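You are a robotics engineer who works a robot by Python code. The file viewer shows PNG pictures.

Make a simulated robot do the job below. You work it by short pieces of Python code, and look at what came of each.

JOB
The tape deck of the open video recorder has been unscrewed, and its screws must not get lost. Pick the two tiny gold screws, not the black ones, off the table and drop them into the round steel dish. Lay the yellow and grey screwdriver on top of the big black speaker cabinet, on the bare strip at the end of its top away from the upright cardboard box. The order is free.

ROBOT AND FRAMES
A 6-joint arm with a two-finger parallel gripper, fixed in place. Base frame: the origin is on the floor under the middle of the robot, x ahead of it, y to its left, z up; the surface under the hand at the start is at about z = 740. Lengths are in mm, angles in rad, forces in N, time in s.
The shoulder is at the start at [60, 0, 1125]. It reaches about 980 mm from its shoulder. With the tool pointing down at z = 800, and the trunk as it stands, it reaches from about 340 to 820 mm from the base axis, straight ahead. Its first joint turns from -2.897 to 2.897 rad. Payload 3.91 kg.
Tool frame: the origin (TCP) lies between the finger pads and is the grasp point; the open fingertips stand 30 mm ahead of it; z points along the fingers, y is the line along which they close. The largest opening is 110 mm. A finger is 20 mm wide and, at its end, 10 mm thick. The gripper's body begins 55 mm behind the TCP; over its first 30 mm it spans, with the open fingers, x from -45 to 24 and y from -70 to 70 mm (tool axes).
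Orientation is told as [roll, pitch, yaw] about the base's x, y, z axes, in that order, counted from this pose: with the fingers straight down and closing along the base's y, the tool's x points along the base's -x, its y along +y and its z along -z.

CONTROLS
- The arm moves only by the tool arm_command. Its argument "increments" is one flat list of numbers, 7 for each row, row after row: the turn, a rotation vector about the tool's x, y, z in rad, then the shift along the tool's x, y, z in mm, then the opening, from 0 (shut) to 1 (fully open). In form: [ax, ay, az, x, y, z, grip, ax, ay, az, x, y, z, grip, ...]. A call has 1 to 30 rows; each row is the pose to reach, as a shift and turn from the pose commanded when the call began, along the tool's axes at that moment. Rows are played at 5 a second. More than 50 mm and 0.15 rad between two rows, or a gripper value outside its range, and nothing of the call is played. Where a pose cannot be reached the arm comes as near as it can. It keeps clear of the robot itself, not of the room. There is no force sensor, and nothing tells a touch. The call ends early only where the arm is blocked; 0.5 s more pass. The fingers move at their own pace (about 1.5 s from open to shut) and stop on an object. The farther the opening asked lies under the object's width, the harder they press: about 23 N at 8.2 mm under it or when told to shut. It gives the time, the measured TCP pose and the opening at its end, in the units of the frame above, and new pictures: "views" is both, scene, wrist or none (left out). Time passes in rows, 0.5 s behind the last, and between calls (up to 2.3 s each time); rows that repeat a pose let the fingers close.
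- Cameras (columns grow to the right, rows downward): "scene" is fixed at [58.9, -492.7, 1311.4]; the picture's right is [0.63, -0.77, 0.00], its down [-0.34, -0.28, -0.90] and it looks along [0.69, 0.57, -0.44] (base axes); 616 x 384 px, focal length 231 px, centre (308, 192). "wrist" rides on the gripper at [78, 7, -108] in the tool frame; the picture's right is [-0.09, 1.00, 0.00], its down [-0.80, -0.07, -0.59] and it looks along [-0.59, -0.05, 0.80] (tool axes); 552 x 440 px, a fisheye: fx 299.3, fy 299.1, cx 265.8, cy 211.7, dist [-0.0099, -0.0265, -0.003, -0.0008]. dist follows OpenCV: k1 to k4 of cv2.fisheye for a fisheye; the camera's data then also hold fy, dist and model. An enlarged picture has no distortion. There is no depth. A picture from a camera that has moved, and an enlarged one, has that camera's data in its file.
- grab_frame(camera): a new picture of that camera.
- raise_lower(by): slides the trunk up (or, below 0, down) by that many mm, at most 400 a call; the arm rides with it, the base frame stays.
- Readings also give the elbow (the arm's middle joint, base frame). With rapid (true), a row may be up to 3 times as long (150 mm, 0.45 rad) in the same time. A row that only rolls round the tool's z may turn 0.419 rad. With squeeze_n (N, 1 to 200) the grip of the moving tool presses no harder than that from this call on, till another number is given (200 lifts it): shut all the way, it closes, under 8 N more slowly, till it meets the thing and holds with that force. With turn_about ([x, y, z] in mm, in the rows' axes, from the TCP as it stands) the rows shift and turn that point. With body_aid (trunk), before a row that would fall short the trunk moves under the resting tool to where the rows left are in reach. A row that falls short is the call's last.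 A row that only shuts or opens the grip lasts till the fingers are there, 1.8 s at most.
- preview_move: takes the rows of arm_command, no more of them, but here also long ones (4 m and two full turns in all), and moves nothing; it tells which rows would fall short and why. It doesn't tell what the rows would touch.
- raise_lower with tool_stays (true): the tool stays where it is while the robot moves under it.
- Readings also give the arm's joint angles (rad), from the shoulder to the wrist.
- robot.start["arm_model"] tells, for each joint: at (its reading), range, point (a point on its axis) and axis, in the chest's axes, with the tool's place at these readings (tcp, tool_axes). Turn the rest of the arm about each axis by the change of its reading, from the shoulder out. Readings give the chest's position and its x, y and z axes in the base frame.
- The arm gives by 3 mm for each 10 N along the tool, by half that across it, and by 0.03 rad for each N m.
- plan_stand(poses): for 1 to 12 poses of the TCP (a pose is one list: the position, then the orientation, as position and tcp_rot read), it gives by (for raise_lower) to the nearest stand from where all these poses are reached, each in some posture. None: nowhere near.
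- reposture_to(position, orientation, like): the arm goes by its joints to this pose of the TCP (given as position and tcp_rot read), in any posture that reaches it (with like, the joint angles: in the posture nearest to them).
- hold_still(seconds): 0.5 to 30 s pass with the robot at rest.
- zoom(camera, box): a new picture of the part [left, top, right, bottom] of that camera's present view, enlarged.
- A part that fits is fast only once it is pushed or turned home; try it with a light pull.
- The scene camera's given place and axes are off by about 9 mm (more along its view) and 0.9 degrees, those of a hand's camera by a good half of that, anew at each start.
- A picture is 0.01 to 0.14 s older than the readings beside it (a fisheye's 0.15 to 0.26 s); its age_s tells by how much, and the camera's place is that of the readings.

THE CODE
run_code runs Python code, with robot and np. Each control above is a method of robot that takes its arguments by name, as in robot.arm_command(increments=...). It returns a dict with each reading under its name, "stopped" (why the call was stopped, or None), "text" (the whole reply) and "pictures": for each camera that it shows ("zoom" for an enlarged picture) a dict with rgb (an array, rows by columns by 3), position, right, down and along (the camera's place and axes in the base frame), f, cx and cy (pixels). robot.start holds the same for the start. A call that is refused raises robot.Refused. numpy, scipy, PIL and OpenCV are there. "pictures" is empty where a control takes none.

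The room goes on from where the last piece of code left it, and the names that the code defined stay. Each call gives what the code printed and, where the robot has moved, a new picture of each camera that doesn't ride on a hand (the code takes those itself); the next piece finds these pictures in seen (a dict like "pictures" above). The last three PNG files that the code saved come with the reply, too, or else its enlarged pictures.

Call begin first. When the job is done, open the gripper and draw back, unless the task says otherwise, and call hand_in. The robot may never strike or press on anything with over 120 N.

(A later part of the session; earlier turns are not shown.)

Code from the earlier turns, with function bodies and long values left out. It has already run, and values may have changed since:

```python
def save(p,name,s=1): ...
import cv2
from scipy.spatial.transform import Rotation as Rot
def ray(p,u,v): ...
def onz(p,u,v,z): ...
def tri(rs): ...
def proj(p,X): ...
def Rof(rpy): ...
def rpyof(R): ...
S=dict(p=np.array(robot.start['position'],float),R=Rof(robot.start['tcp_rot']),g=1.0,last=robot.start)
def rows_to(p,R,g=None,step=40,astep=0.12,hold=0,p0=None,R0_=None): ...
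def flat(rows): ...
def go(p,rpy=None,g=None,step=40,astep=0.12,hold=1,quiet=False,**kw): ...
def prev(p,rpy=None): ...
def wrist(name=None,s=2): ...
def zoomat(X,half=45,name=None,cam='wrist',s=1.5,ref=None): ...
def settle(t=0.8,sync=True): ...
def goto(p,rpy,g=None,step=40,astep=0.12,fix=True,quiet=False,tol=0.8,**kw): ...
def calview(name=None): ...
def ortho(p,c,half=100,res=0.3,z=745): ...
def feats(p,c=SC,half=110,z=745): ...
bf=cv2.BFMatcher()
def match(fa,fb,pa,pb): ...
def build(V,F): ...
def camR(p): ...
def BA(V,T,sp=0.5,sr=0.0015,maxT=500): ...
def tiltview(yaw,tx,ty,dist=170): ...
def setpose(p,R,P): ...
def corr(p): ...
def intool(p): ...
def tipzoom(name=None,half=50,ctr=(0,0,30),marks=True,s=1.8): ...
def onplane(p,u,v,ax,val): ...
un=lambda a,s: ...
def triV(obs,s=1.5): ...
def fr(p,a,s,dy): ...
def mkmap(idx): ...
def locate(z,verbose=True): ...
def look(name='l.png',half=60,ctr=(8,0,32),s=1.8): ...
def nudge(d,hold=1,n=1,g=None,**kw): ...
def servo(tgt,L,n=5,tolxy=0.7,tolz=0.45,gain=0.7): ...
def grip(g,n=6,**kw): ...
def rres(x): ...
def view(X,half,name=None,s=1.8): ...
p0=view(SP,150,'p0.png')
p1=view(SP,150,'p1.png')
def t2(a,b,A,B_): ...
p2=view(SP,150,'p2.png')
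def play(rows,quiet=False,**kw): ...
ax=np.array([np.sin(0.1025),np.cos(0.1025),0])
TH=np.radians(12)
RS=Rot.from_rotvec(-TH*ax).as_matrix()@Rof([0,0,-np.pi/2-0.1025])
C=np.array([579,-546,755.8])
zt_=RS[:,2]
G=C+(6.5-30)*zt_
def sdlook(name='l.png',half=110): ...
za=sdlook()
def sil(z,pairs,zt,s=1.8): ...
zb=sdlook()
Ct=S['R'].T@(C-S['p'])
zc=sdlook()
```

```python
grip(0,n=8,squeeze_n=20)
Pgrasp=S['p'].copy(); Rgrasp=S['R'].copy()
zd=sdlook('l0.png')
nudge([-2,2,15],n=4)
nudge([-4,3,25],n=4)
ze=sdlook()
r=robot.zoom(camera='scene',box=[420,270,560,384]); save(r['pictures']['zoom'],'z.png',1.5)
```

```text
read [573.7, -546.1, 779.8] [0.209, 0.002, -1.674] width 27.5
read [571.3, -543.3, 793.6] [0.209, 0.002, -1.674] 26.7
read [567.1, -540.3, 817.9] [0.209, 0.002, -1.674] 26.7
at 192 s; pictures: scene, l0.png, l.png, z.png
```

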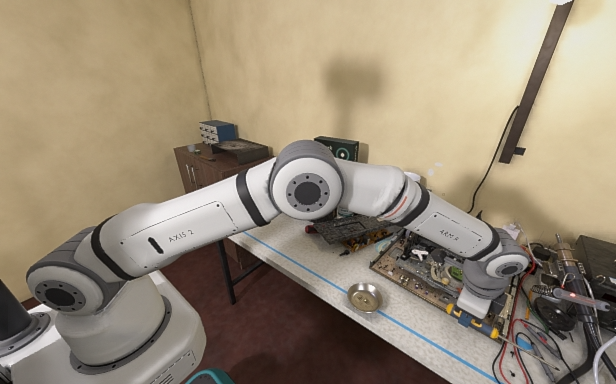

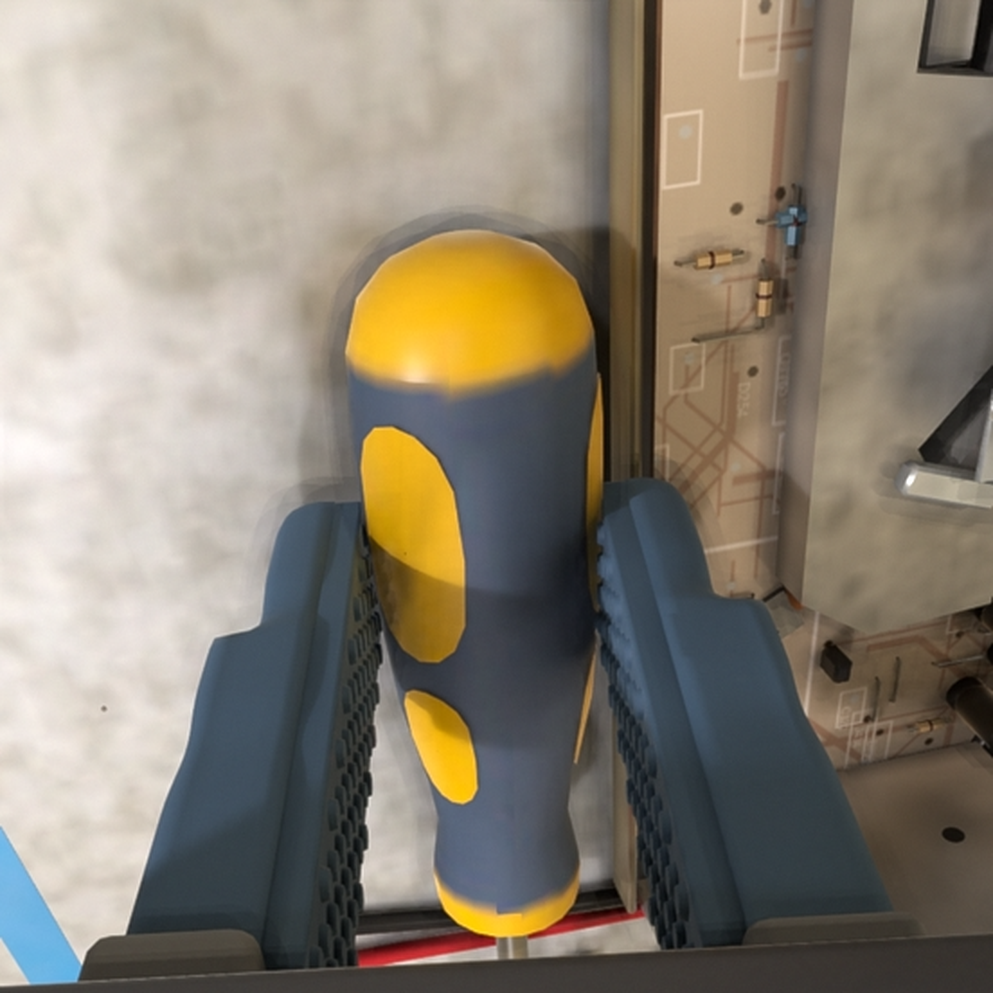

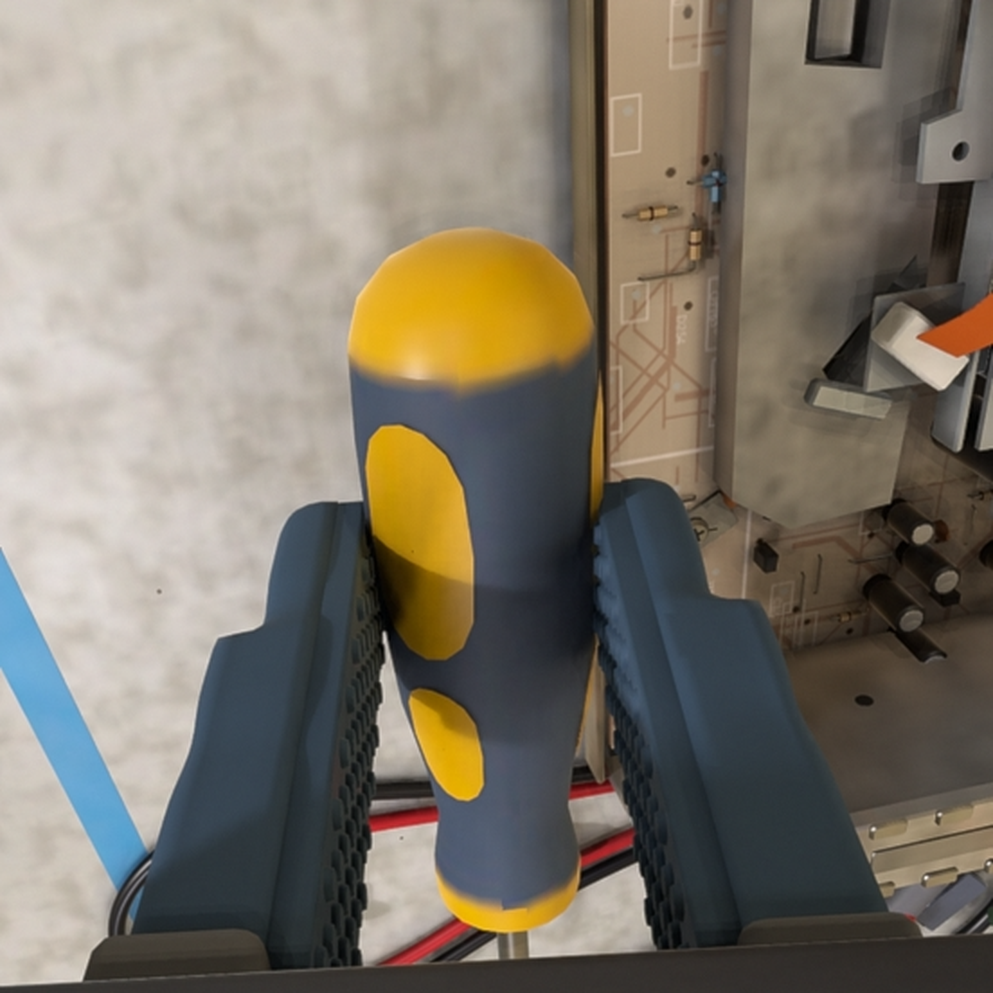

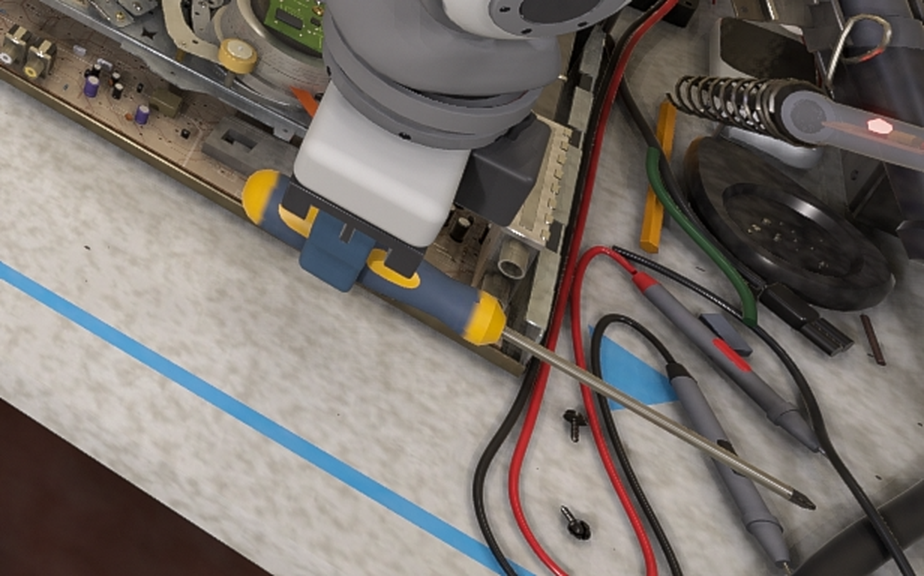

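```python
goto([545,-510,900],RS,fix=False,step=20)
goto([540,-380,1010],RS,fix=False,step=25)
psi=0.054; axp=np.array([np.sin(psi),np.cos(psi),0])
RP=Rot.from_rotvec(-TH*axp).as_matrix()@Rof([0,0,-np.pi/2-psi])
goto([600,100,1020],RP,fix=False,step=30)
Cp=np.array([747,167,890+15.5]); GP=Cp-23.8*RP[:,2]; print(GP)
prev(GP,RP)
goto(GP+[-3,0,70],RP,fix=False,step=20)
zf=sdlook('l.png',half=150)
r=robot.zoom(camera='scene',box=[255,125,375,225]); save(r['pictures']['zoom'],'z.png',1.7)
```

```text
at [545.8, -512.3, 903.5] [0.209, 0.002, -1.674] w 26.7 q [0.853, 0.871, 0.0, 1.192, 0.178, 0.934, 0.724]
at [535.8, -376.5, 1006.6] [0.211, 0.0, -1.674] w 26.7 q [0.71, 0.506, 0.0, 1.55, 0.15, 0.916, 0.881]
at [604.9, 98.6, 1016.9] [0.207, -0.002, -1.627] w 26.7 q [-0.201, 0.36, 0.0, 1.754, -0.073, 0.829, 1.873]
[742.06 167.27 928.78]
every row is in reach
at [738.8, 168.4, 1002.1] [0.216, 0.002, -1.624] w 26.7 q [-0.262, 0.73, 0.0, 1.178, -0.075, 1.028, 1.918]
at 205 s; pictures: scene, l.png, z.png
```

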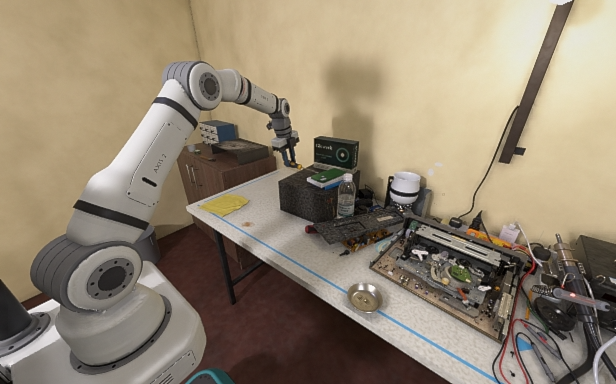

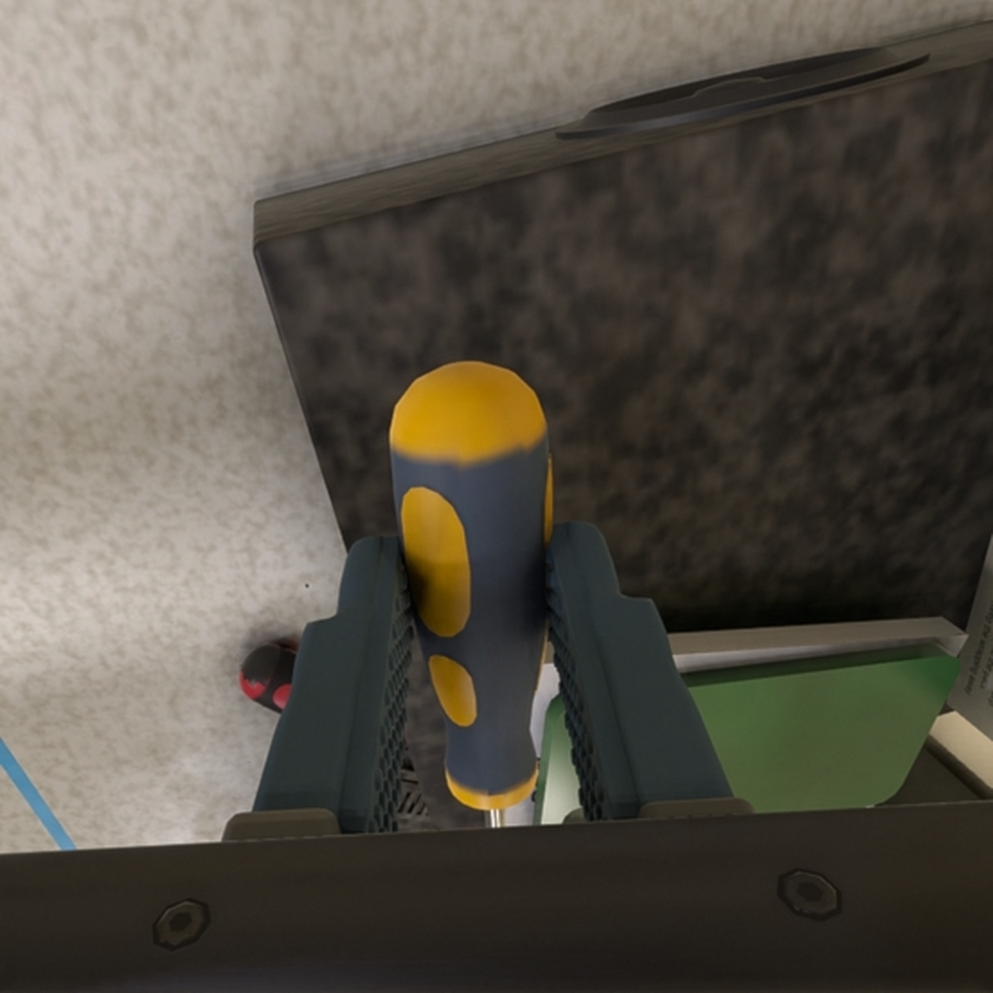

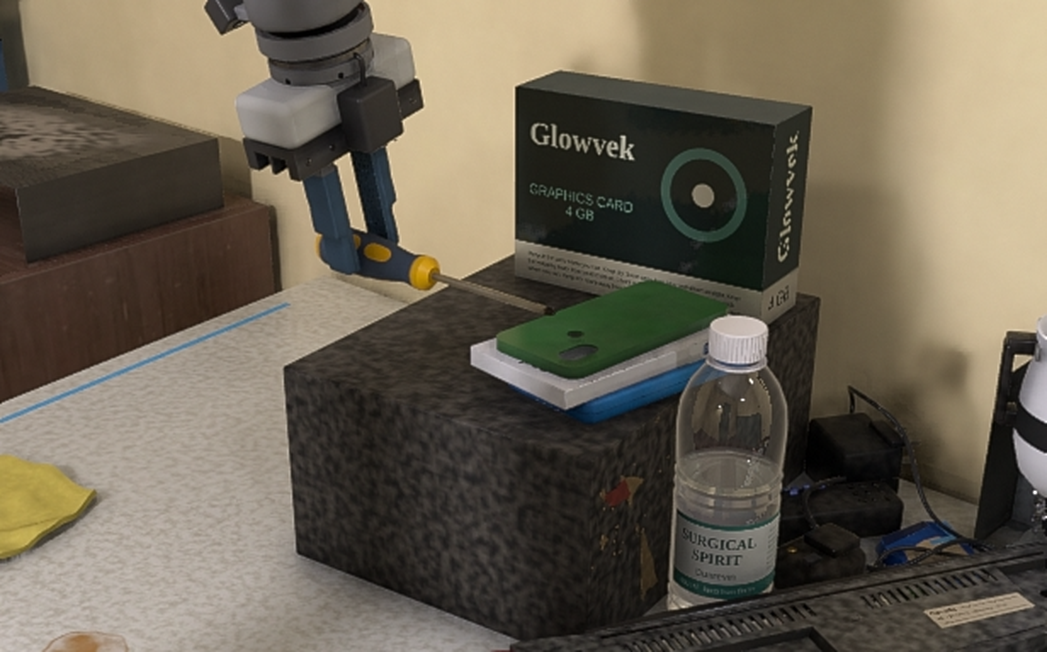

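```python
zfc=corr(zf)
print('FL',t2((268,214),(254,247),p1,zfc), onz(zfc,*un((254,247),1.8),890.3), 'bottom',onz(zfc,*un((255,202),1.8),740.3))
print('edge pts',onz(zfc,*un((346,548),1.8),890.3), onz(p2,*un((284,708),1.8),890.3))
def topz(A,B_):
    fa=feats(A,np.array([790,160,890.]),75,890); fb=feats(B_,np.array([790,160,890.]),75,890)
    out=[]
    for a,b in bf.knnMatch(fa['de'],fb['de'],k=2):
        if a.distance<0.75*b.distance and np.linalg.norm(fa['xy'][a.queryIdx]-fb['xy'][a.trainIdx])<30:
            X,e=tri([ray(A,*fa['uv'][a.queryIdx]),ray(B_,*fb['uv'][a.trainIdx])]); out.append(np.r_[X,e[0]])
    out=np.array(out); print(len(out),np.percentile(out[:,2],[25,50,75]) if len(out) else '', np.median(out[:,3]) if len(out) else '')
for A,B_ in [(p0,p1),(p0,p2),(p1,p2),(p0,zfc),(p2,zfc)]: topz(A,B_)
print('end',onplane(intool(ze),*un((470,228),1.8),2,23.8),onplane(intool(zf),*un((468,361),1.8),2,23.8),onplane(intool(zc),*un((465,231),1.8),2,23.8))
print('shaft',onplane(intool(ze),*un((513,932),1.8),2,23.8),onplane(intool(zf),*un((496,810),1.8),2,23.8),onplane(intool(zc),*un((510,938),1.8),2,23.8))
print(Pgrasp)
```

```text
FL (array([714.96, 224.34, 898.21]), [0.15708720882294566, 0.15708720882283597]) [714.56 223.57 890.3 ] bottom [715.09 224.25 740.3 ]
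edge pts [718.48 138.5  890.3 ] [728.73 -22.7  890.3 ]
157 [890.29 890.62 890.82] 0.8491109733641568
91 [888.27 888.43 888.66] 0.3483199758530051
129 [890.73 890.99 891.4 ] 0.9865245829260519
62 [890.26 890.5  890.74] 0.6952347645619007
32 [890.89 891.04 891.2 ] 0.9814280045535391
end [42.44  1.21 23.8 ] [42.61  1.27 23.8 ] [42.19  0.67 23.8 ]
shaft [-65.71   0.44  23.8 ] [-65.65   0.67  23.8 ] [-67.08  -0.11  23.8 ]
[ 573.7 -546.1  779.8]
at 205 s; pictures: none, as the robot has not moved
```

```python
GP=np.array([741.8,167.3,930.3])
goto(GP+[-1,0,30],RP,fix=True,step=12,tol=1.5)
def tipnow():
    return S['p']+S['R']@np.array([-159,0,25.]), S['p']+S['R']@np.array([0,0.7,25.])
print(tipnow())
nudge(GP+[-0.5,0,10]-S['p'],n=4); print(tipnow())
zg=sdlook('l.png',half=150)
r=robot.zoom(camera='scene',box=[265,140,365,210]); save(r['pictures']['zoom'],'z.png',1.7)
```

```text
at [740.8, 166.7, 960.3] [0.213, -0.003, -1.623] w 26.7 q [-0.258, 0.771, 0.0, 1.215, -0.082, 0.958, 1.922]
(array([737.78,   7.57, 936.34]), array([746.76, 166.32, 936.01]))
read [740.4, 167.4, 941.1] [0.213, -0.003, -1.623] 26.7
(array([737.38,   8.27, 917.14]), array([746.36, 167.02, 916.81]))
at 209 s; pictures: scene, l.png, z.png
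```

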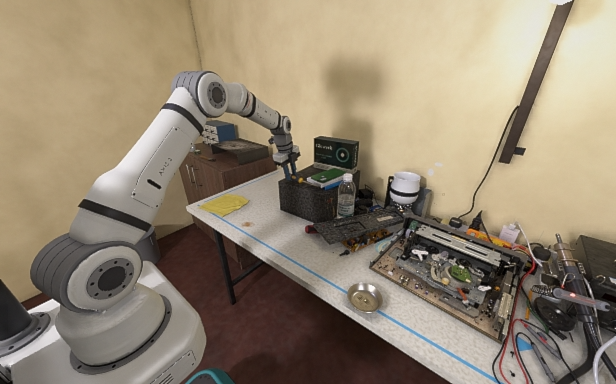

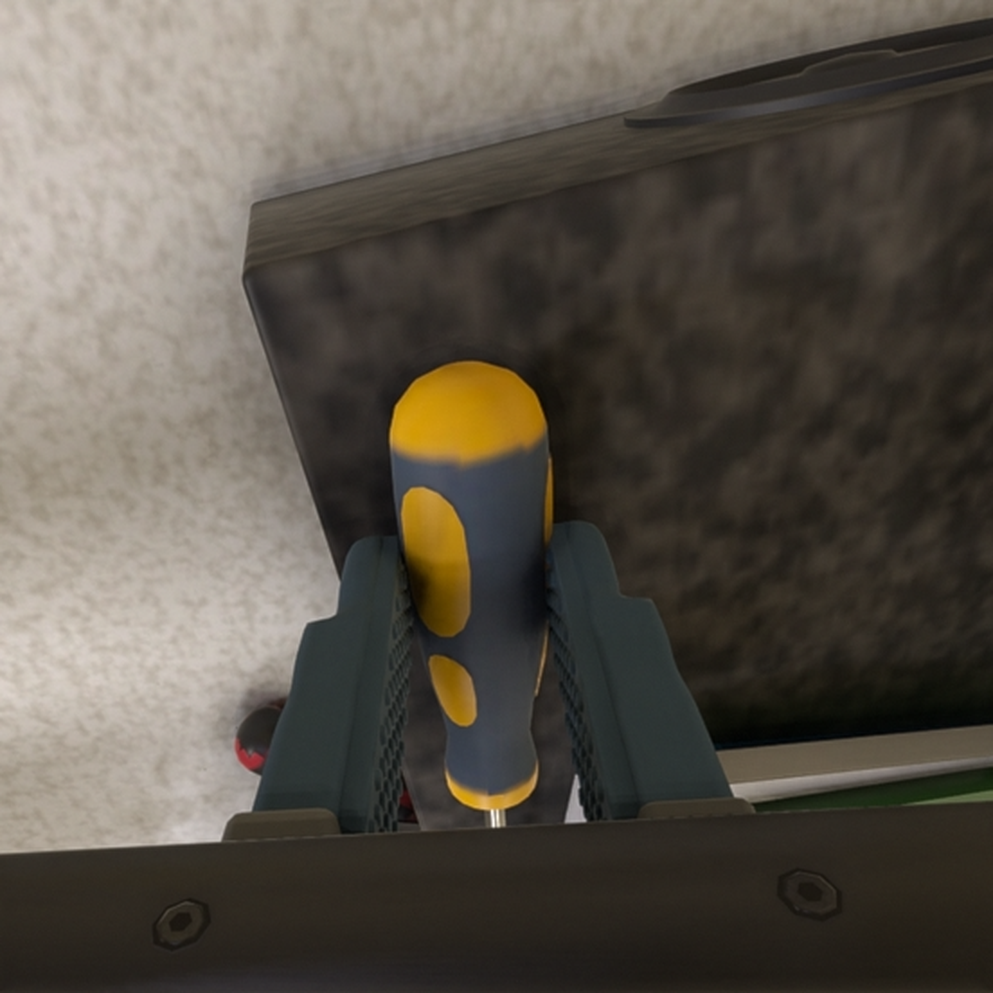

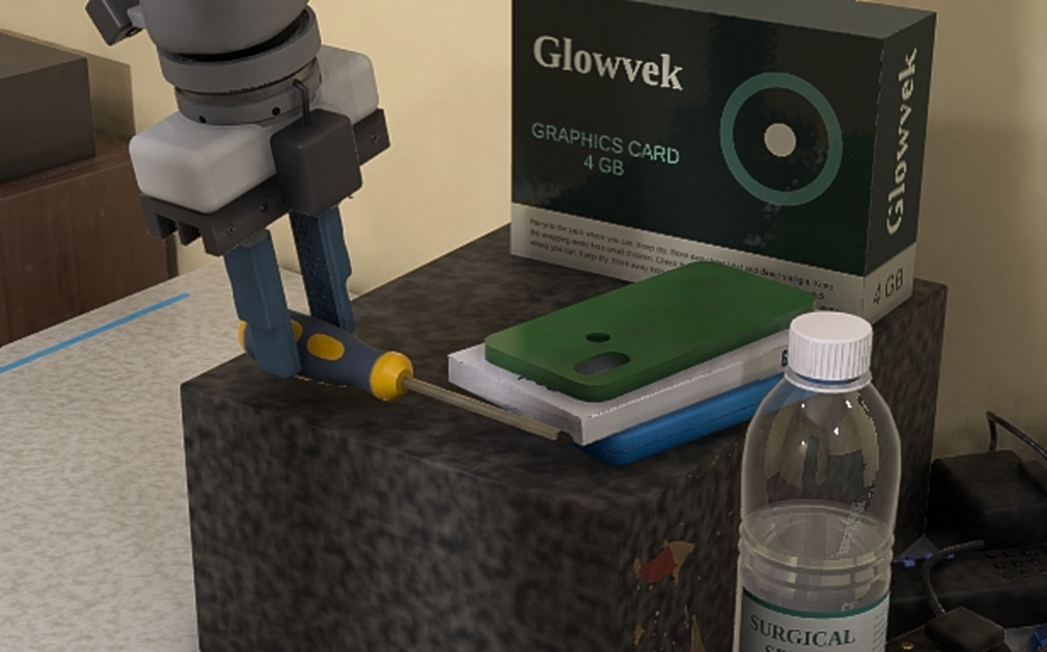

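```python
def hshift(z,ref):
    a=cv2.cvtColor(z['rgb'],cv2.COLOR_RGB2HSV); b=cv2.cvtColor(ref['rgb'],cv2.COLOR_RGB2HSV); out=[]
    for box in [(190,260,210,310),(420,455,240,305),(265,360,218,265)]:
        c=[]
        for h in (a,b):
            q=h[box[0]:box[1],box[2]:box[3]]; m=(q[...,0]>12)&(q[...,0]<30)&(q[...,1]>150)&(q[...,2]>50); yy,xx=np.nonzero(m); c.append(np.array([xx.mean(),yy.mean()]))
        out.append(c[0]-c[1])
    return np.array(out).ravel()
nudge([1.0,0,-8],n=4); zh=sdlook(None,half=150); print(hshift(zh,zg))
for i in range(3):
    if S['p'][2]<930.0: break
    nudge([0,0,-min(1.6,S['p'][2]-929.4)]); zh=sdlook('l.png',half=150); print(hshift(zh,zg))
print(tipnow())
r=robot.zoom(camera='scene',box=[265,140,365,210]); save(r['pictures']['zoom'],'z.png',1.7)
```

```text
read [741.3, 167.3, 933.2] [0.213, -0.003, -1.623] 26.7
[-0.12  0.16 -0.49 -0.02  0.07 -0.04]
read [742.3, 166.9, 932.2] [0.213, -0.003, -1.623] 26.7
[-0.01  0.48 -1.14 -0.54  0.34 -0.3 ]
read [740.7, 167.9, 930.0] [0.211, -0.002, -1.624] 26.7
[ 0.06  0.33 -0.79 -0.4   0.15  0.08]
read [740.6, 167.9, 929.9] [0.213, -0.002, -1.624] 26.7
[ 0.04  0.28 -1.13 -0.4   0.2   0.15]
(array([737.42,   8.8 , 905.78]), array([746.56, 167.53, 905.61]))
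at 215 s; pictures: scene, l.png, z.png
```

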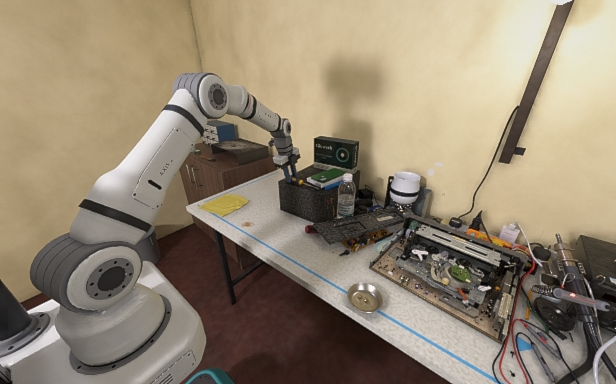

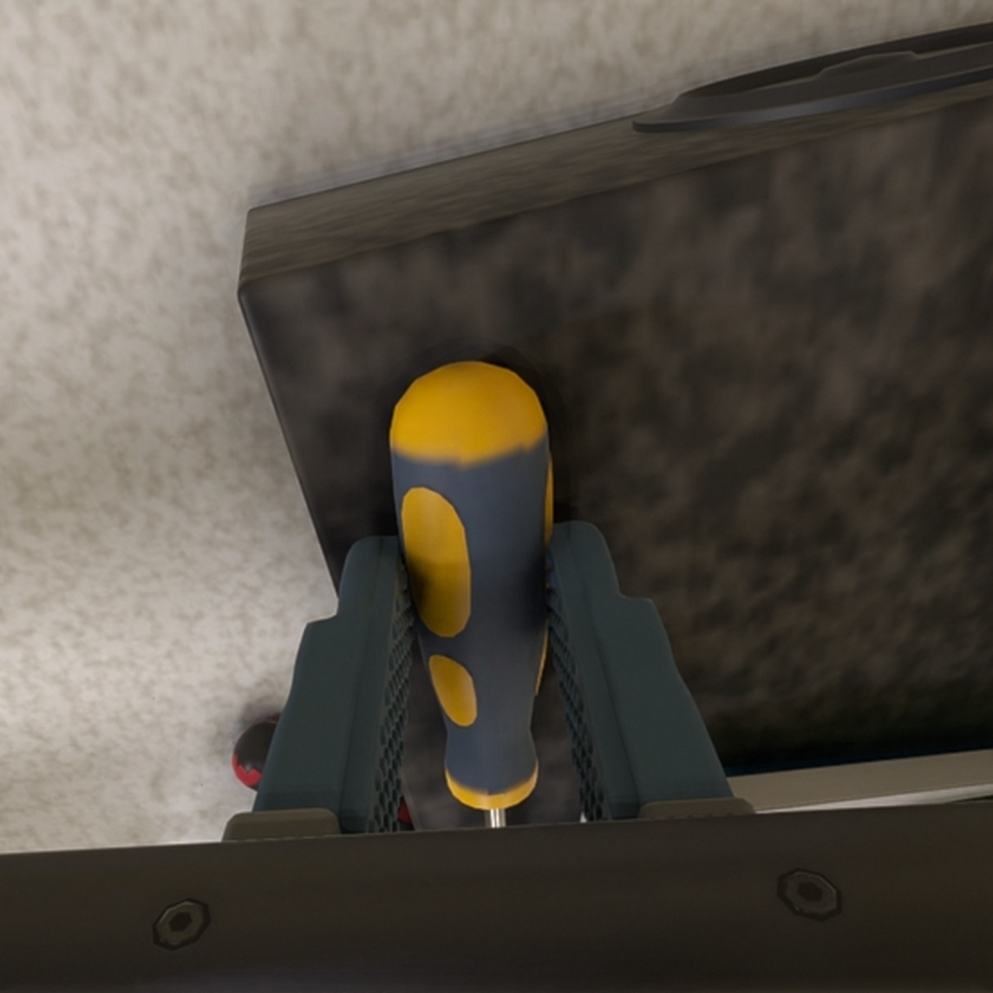

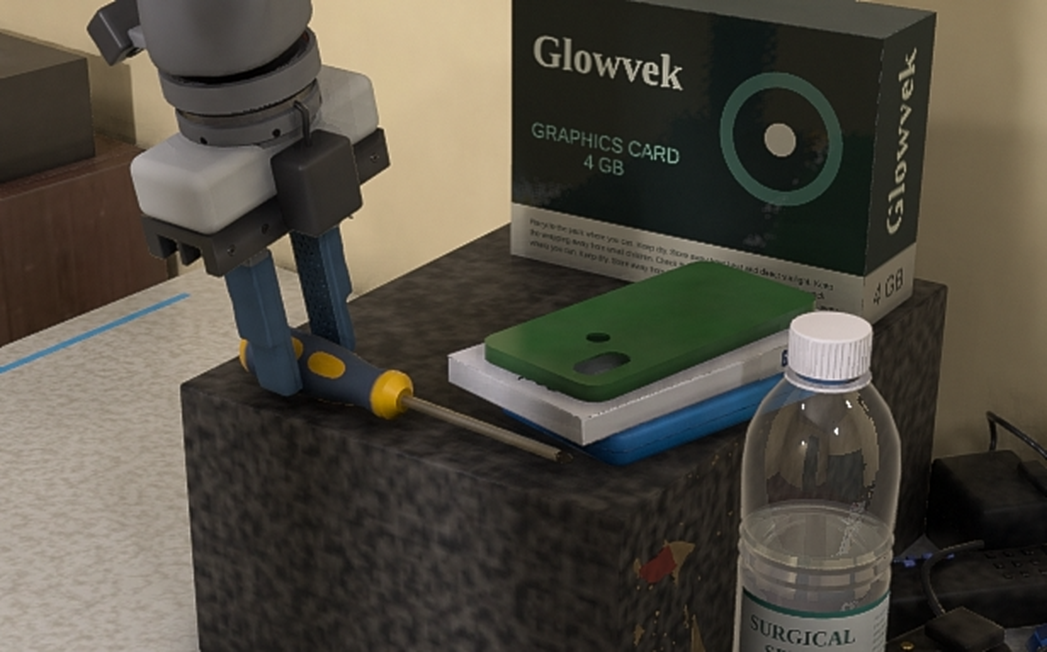

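```python
nudge([0,0,-1.2]); zh=sdlook(None,half=150); print(hshift(zh,zg))
grip(34/110,n=6,squeeze_n=6)
zi=sdlook('l0.png',half=150); print(hshift(zi,zg))
robot.hold_still(seconds=2)
zj=sdlook('l.png',half=150); print(hshift(zj,zg))
```

```text
read [740.6, 167.9, 929.9] [0.215, -0.003, -1.624] 26.7
[ 0.08  0.16 -0.86 -0.32  0.05  0.36]
read [742.3, 167.5, 927.6] [0.21, -0.001, -1.623] width 33.3
[-3.68  3.9  -3.65  5.21 -7.39  5.19]
[-3.65  3.92 -3.64  5.25 -7.47  5.32]
at 221 s; pictures: scene, l0.png, l.png
```

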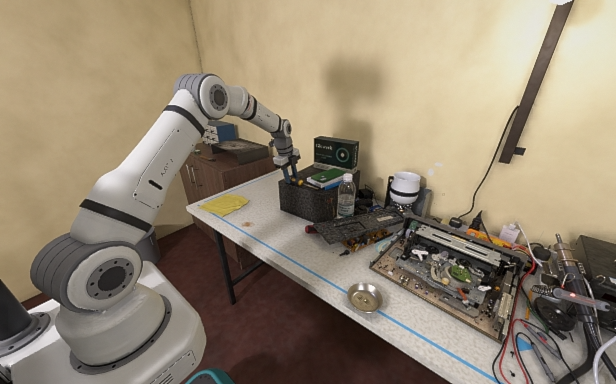

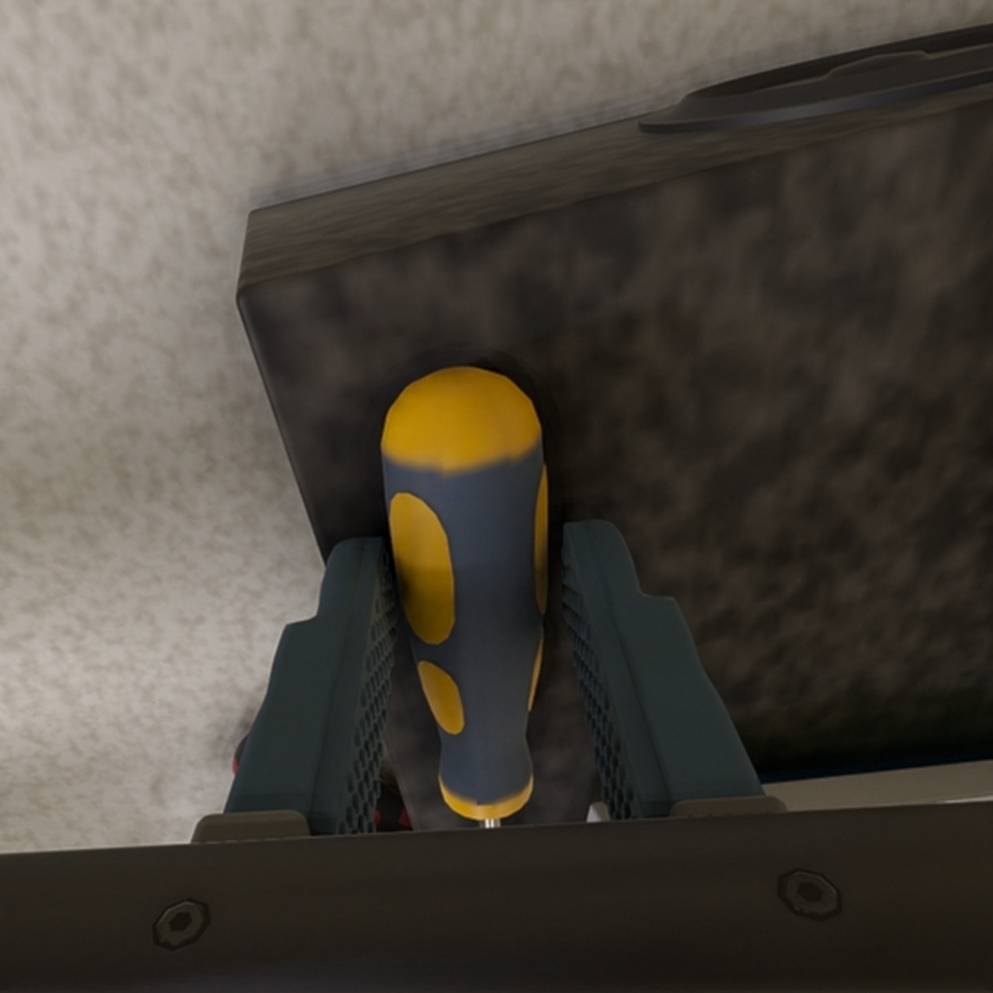

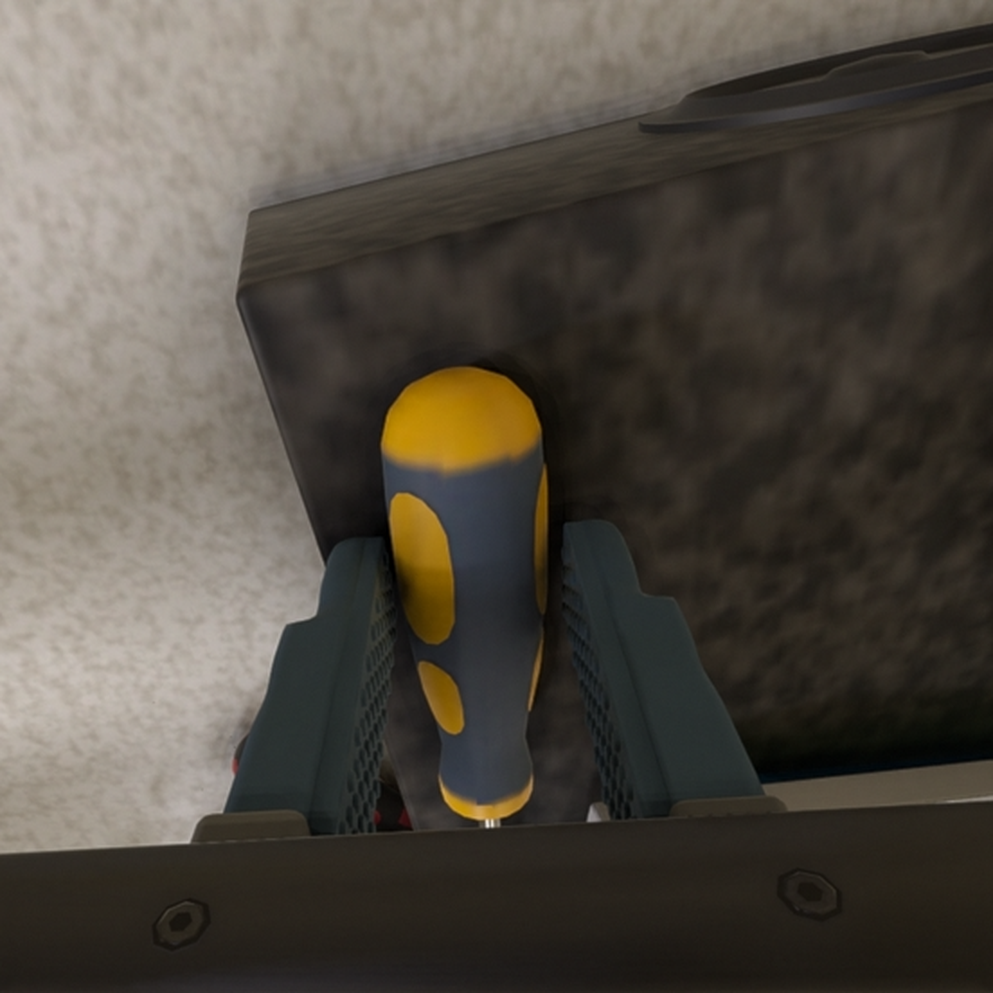

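```python
grip(44/110,n=6)
zi=sdlook('l0.png',half=150); print(hshift(zi,zj))
robot.hold_still(seconds=3)
zk=sdlook('l.png',half=150); print(hshift(zk,zj))
```

```text
read [740.5, 166.7, 928.1] [0.21, -0.001, -1.623] width 43.6
[ 1.85 -1.97  1.18 -0.79  0.9  -1.27]
[ 1.78 -2.15  1.24 -0.61  0.85 -1.3 ]
at 226 s; pictures: scene, l0.png, l.png
```

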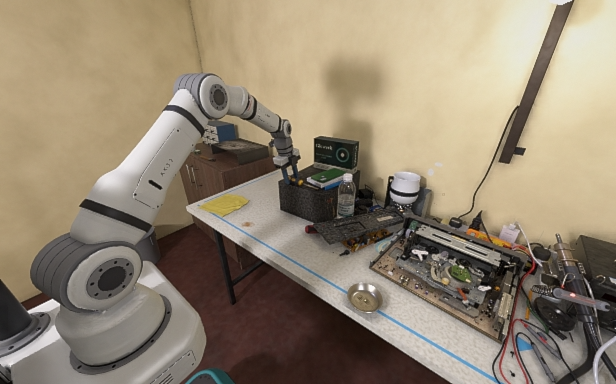

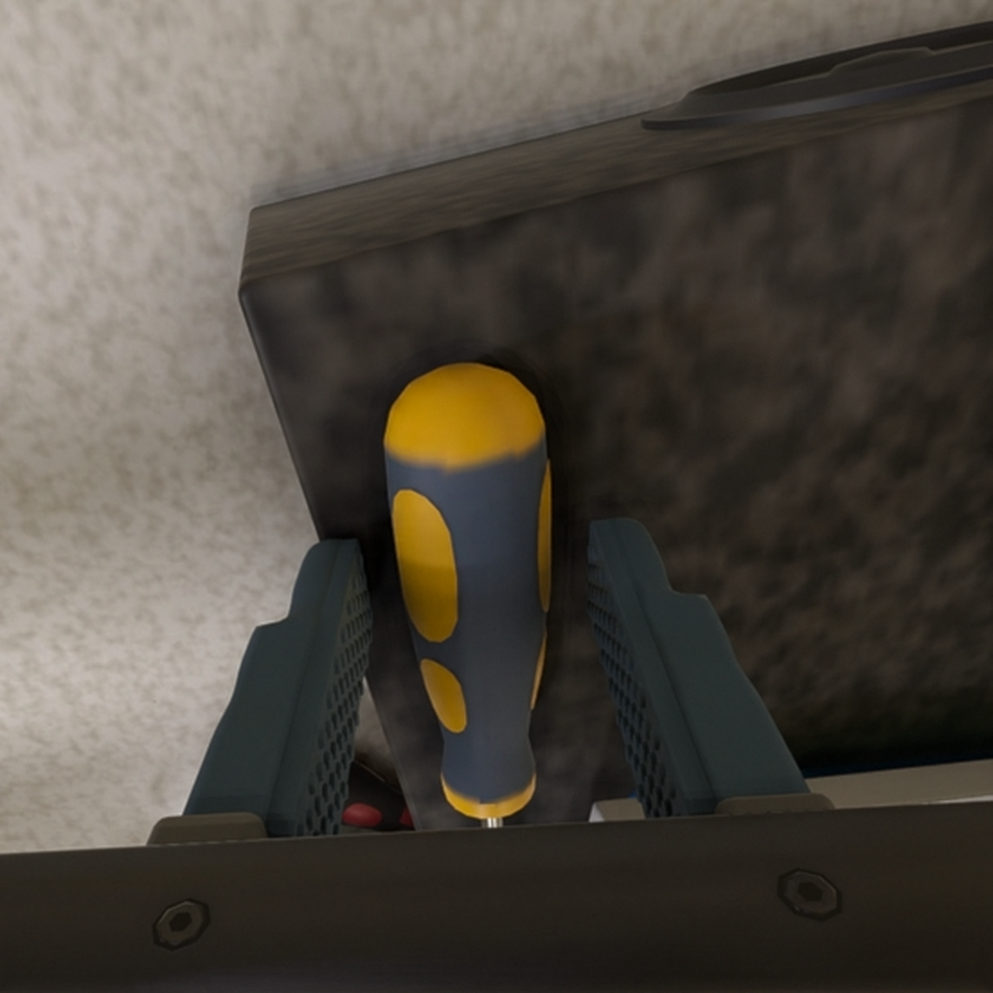

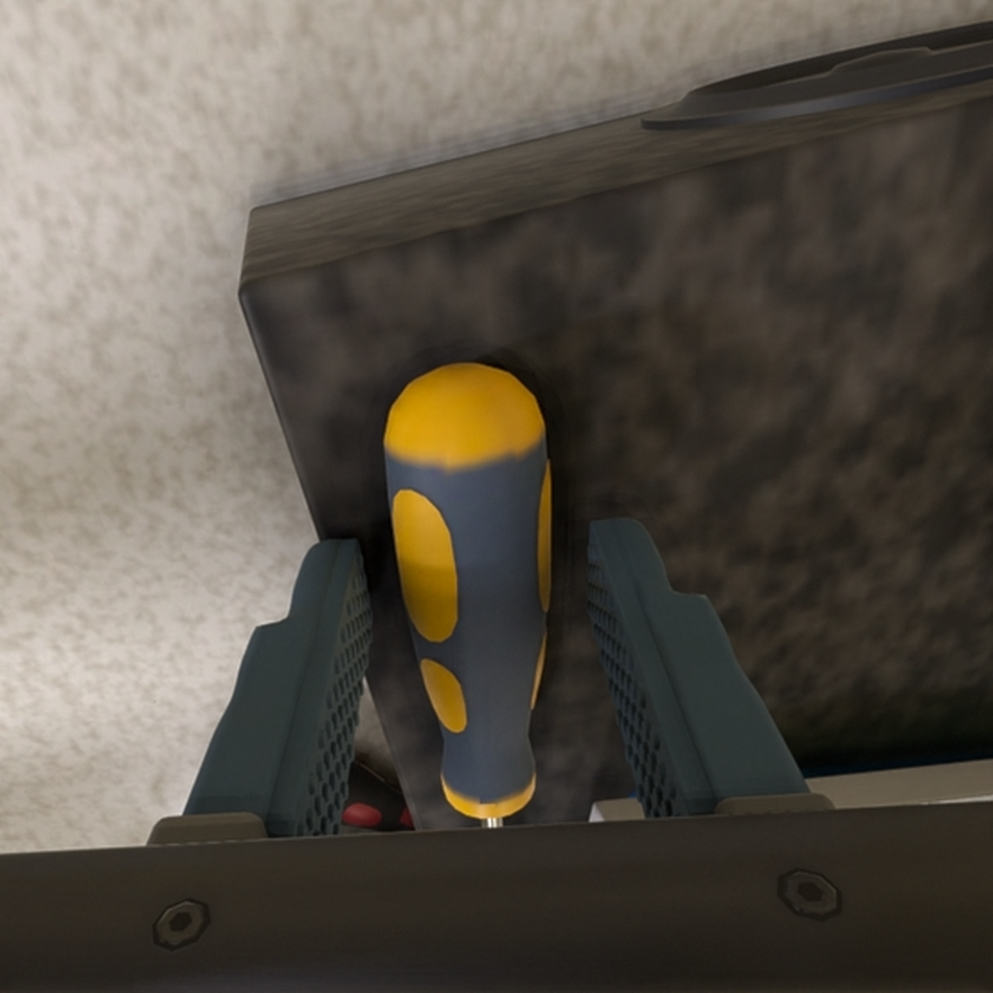

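```python
nudge(-40*S['R'][:,2],n=6)
goto([715,130,1060],[0,0,-1.6],fix=False,g=1.0,step=25,squeeze_n=200)
grip(1.0,n=4)
pf=view([745,110,900],130,'p0.png')
r=robot.zoom(camera='scene',box=[265,130,385,230]); save(r['pictures']['zoom'],'z.png',1.8)
```

```text
read [732.7, 166.4, 965.9] [0.21, -0.001, -1.623] 43.6
at [715.0, 130.5, 1062.5] [-0.004, 0.001, -1.605] w 110.1 q [-0.197, 0.738, 0.0, 0.984, 0.0, 1.422, 1.801]
read [715.0, 130.4, 1062.5] [-0.004, 0.001, -1.605] width 110.1
at 233 s; pictures: scene, p0.png, z.png
```

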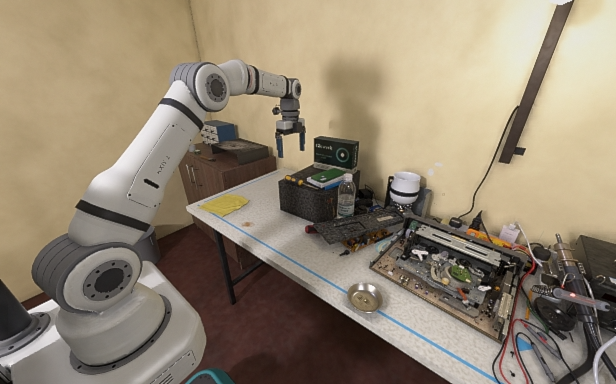

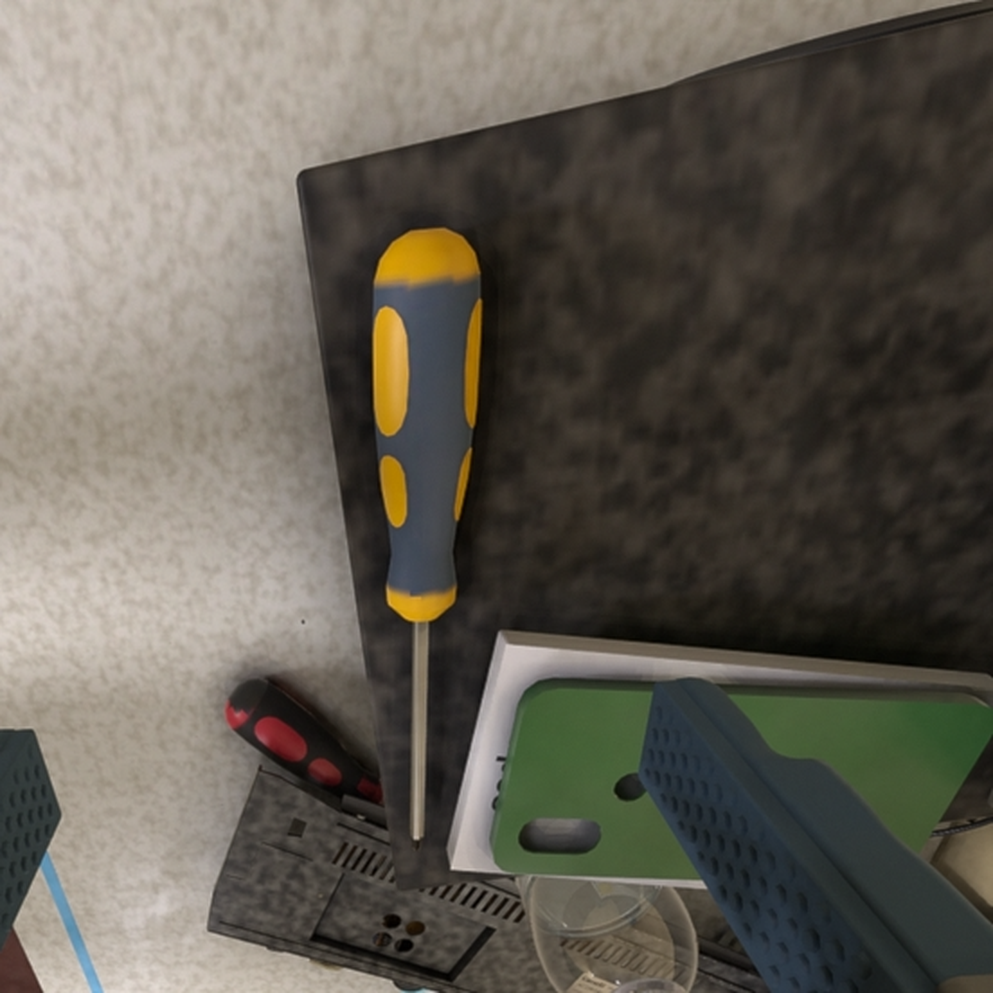

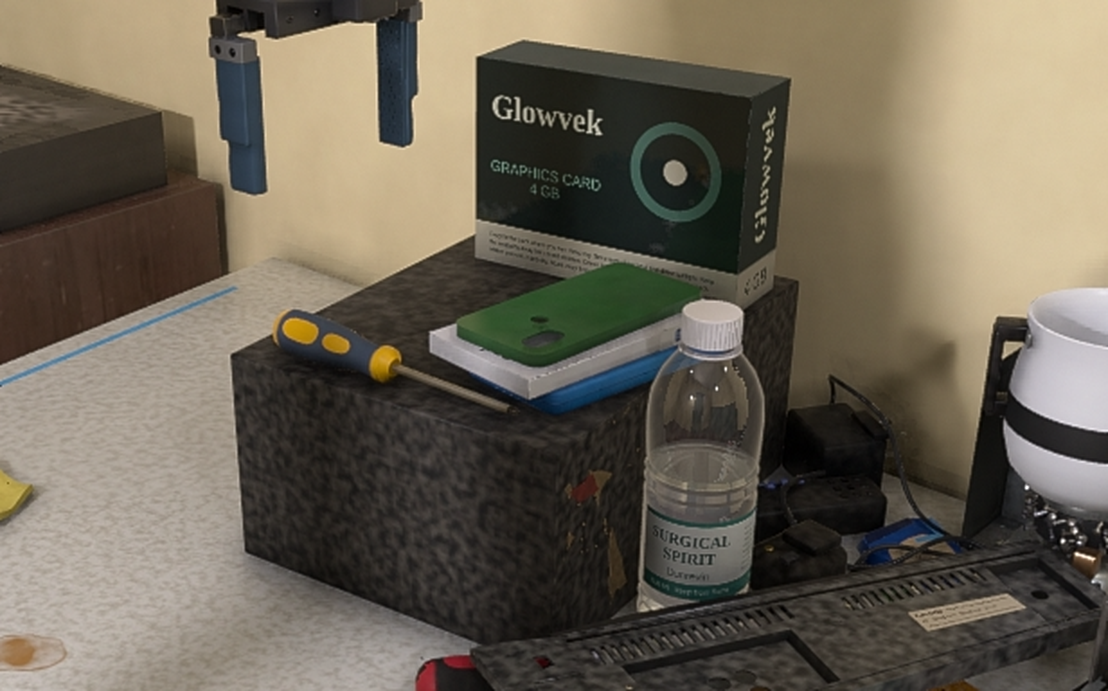

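```python
goto([560,-60,1120],[0,0,-0.6],fix=False)
goto([483,-234,1120],[0,0,0],fix=False)
robot.hold_still(seconds=4)
f=wrist(); zoomat(np.array([540,-350,745.]),half=70,ref=corr(f),name='a.png',s=1.5)
r=robot.zoom(camera='scene',box=[330,220,570,384]); save(r['pictures']['zoom'],'b.png',1.5)
r=robot.zoom(camera='scene',box=[265,130,385,230]); save(r['pictures']['zoom'],'c.png',1.8)
```

```text
at [559.1, -59.5, 1117.3] [0.001, -0.001, -0.596] w 110.1 q [0.119, 0.257, 0.0, 1.606, 0.0, 1.279, 0.478]
at [484.8, -234.5, 1120.9] [0.002, -0.001, 0.0] w 110.1 q [0.506, 0.209, 0.0, 1.663, 0.002, 1.271, -0.506]
at 242 s; pictures: scene, a.png, b.png, c.png
```

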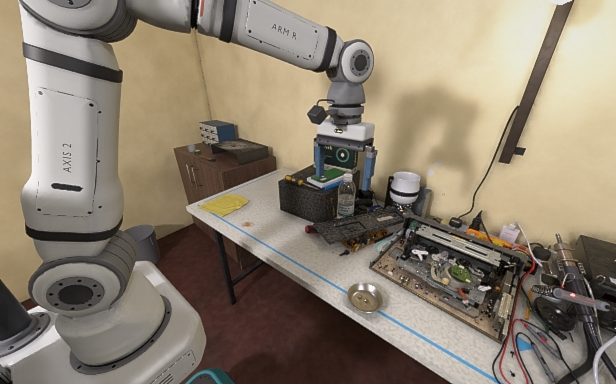

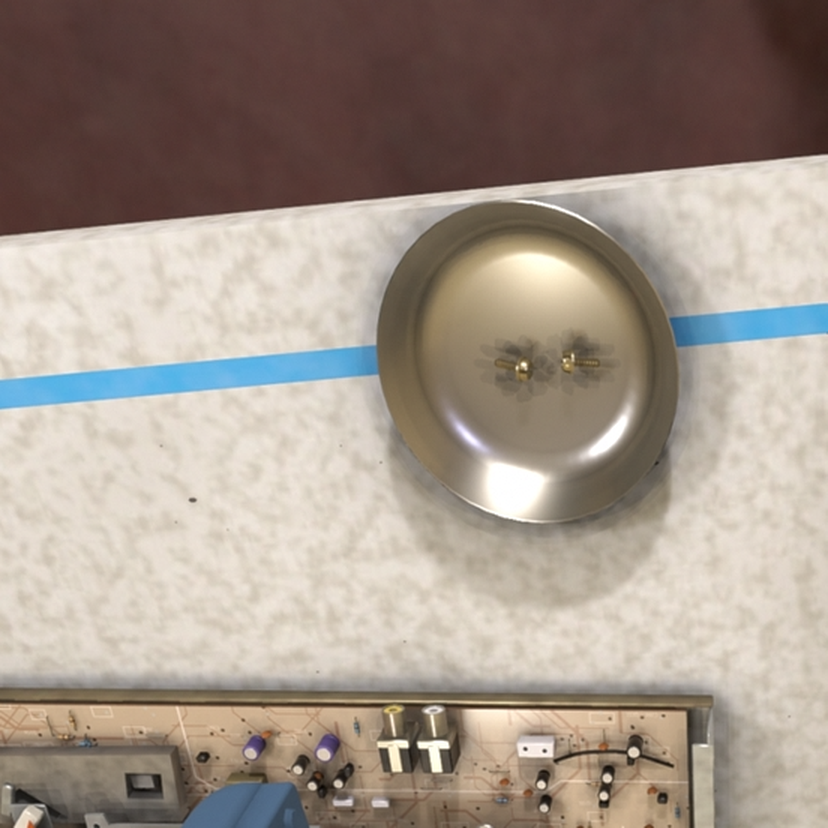

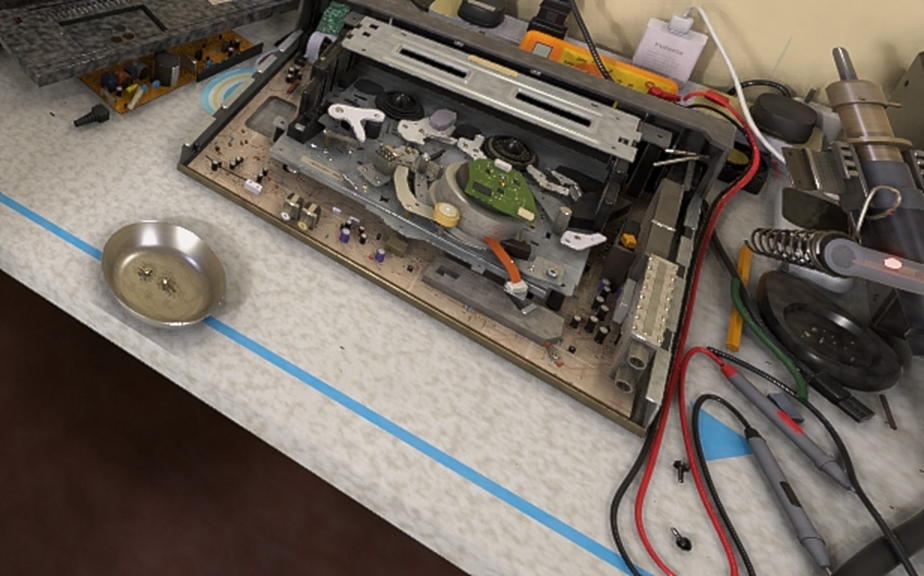

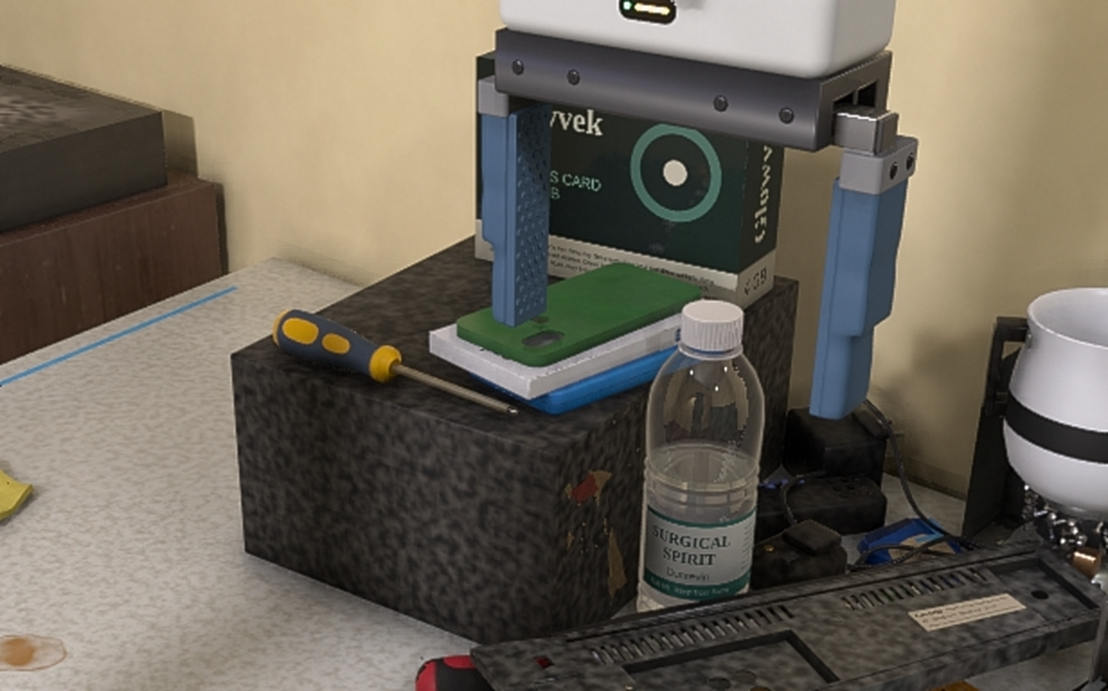

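Request:
hand_in()

```text
Handed in.
```

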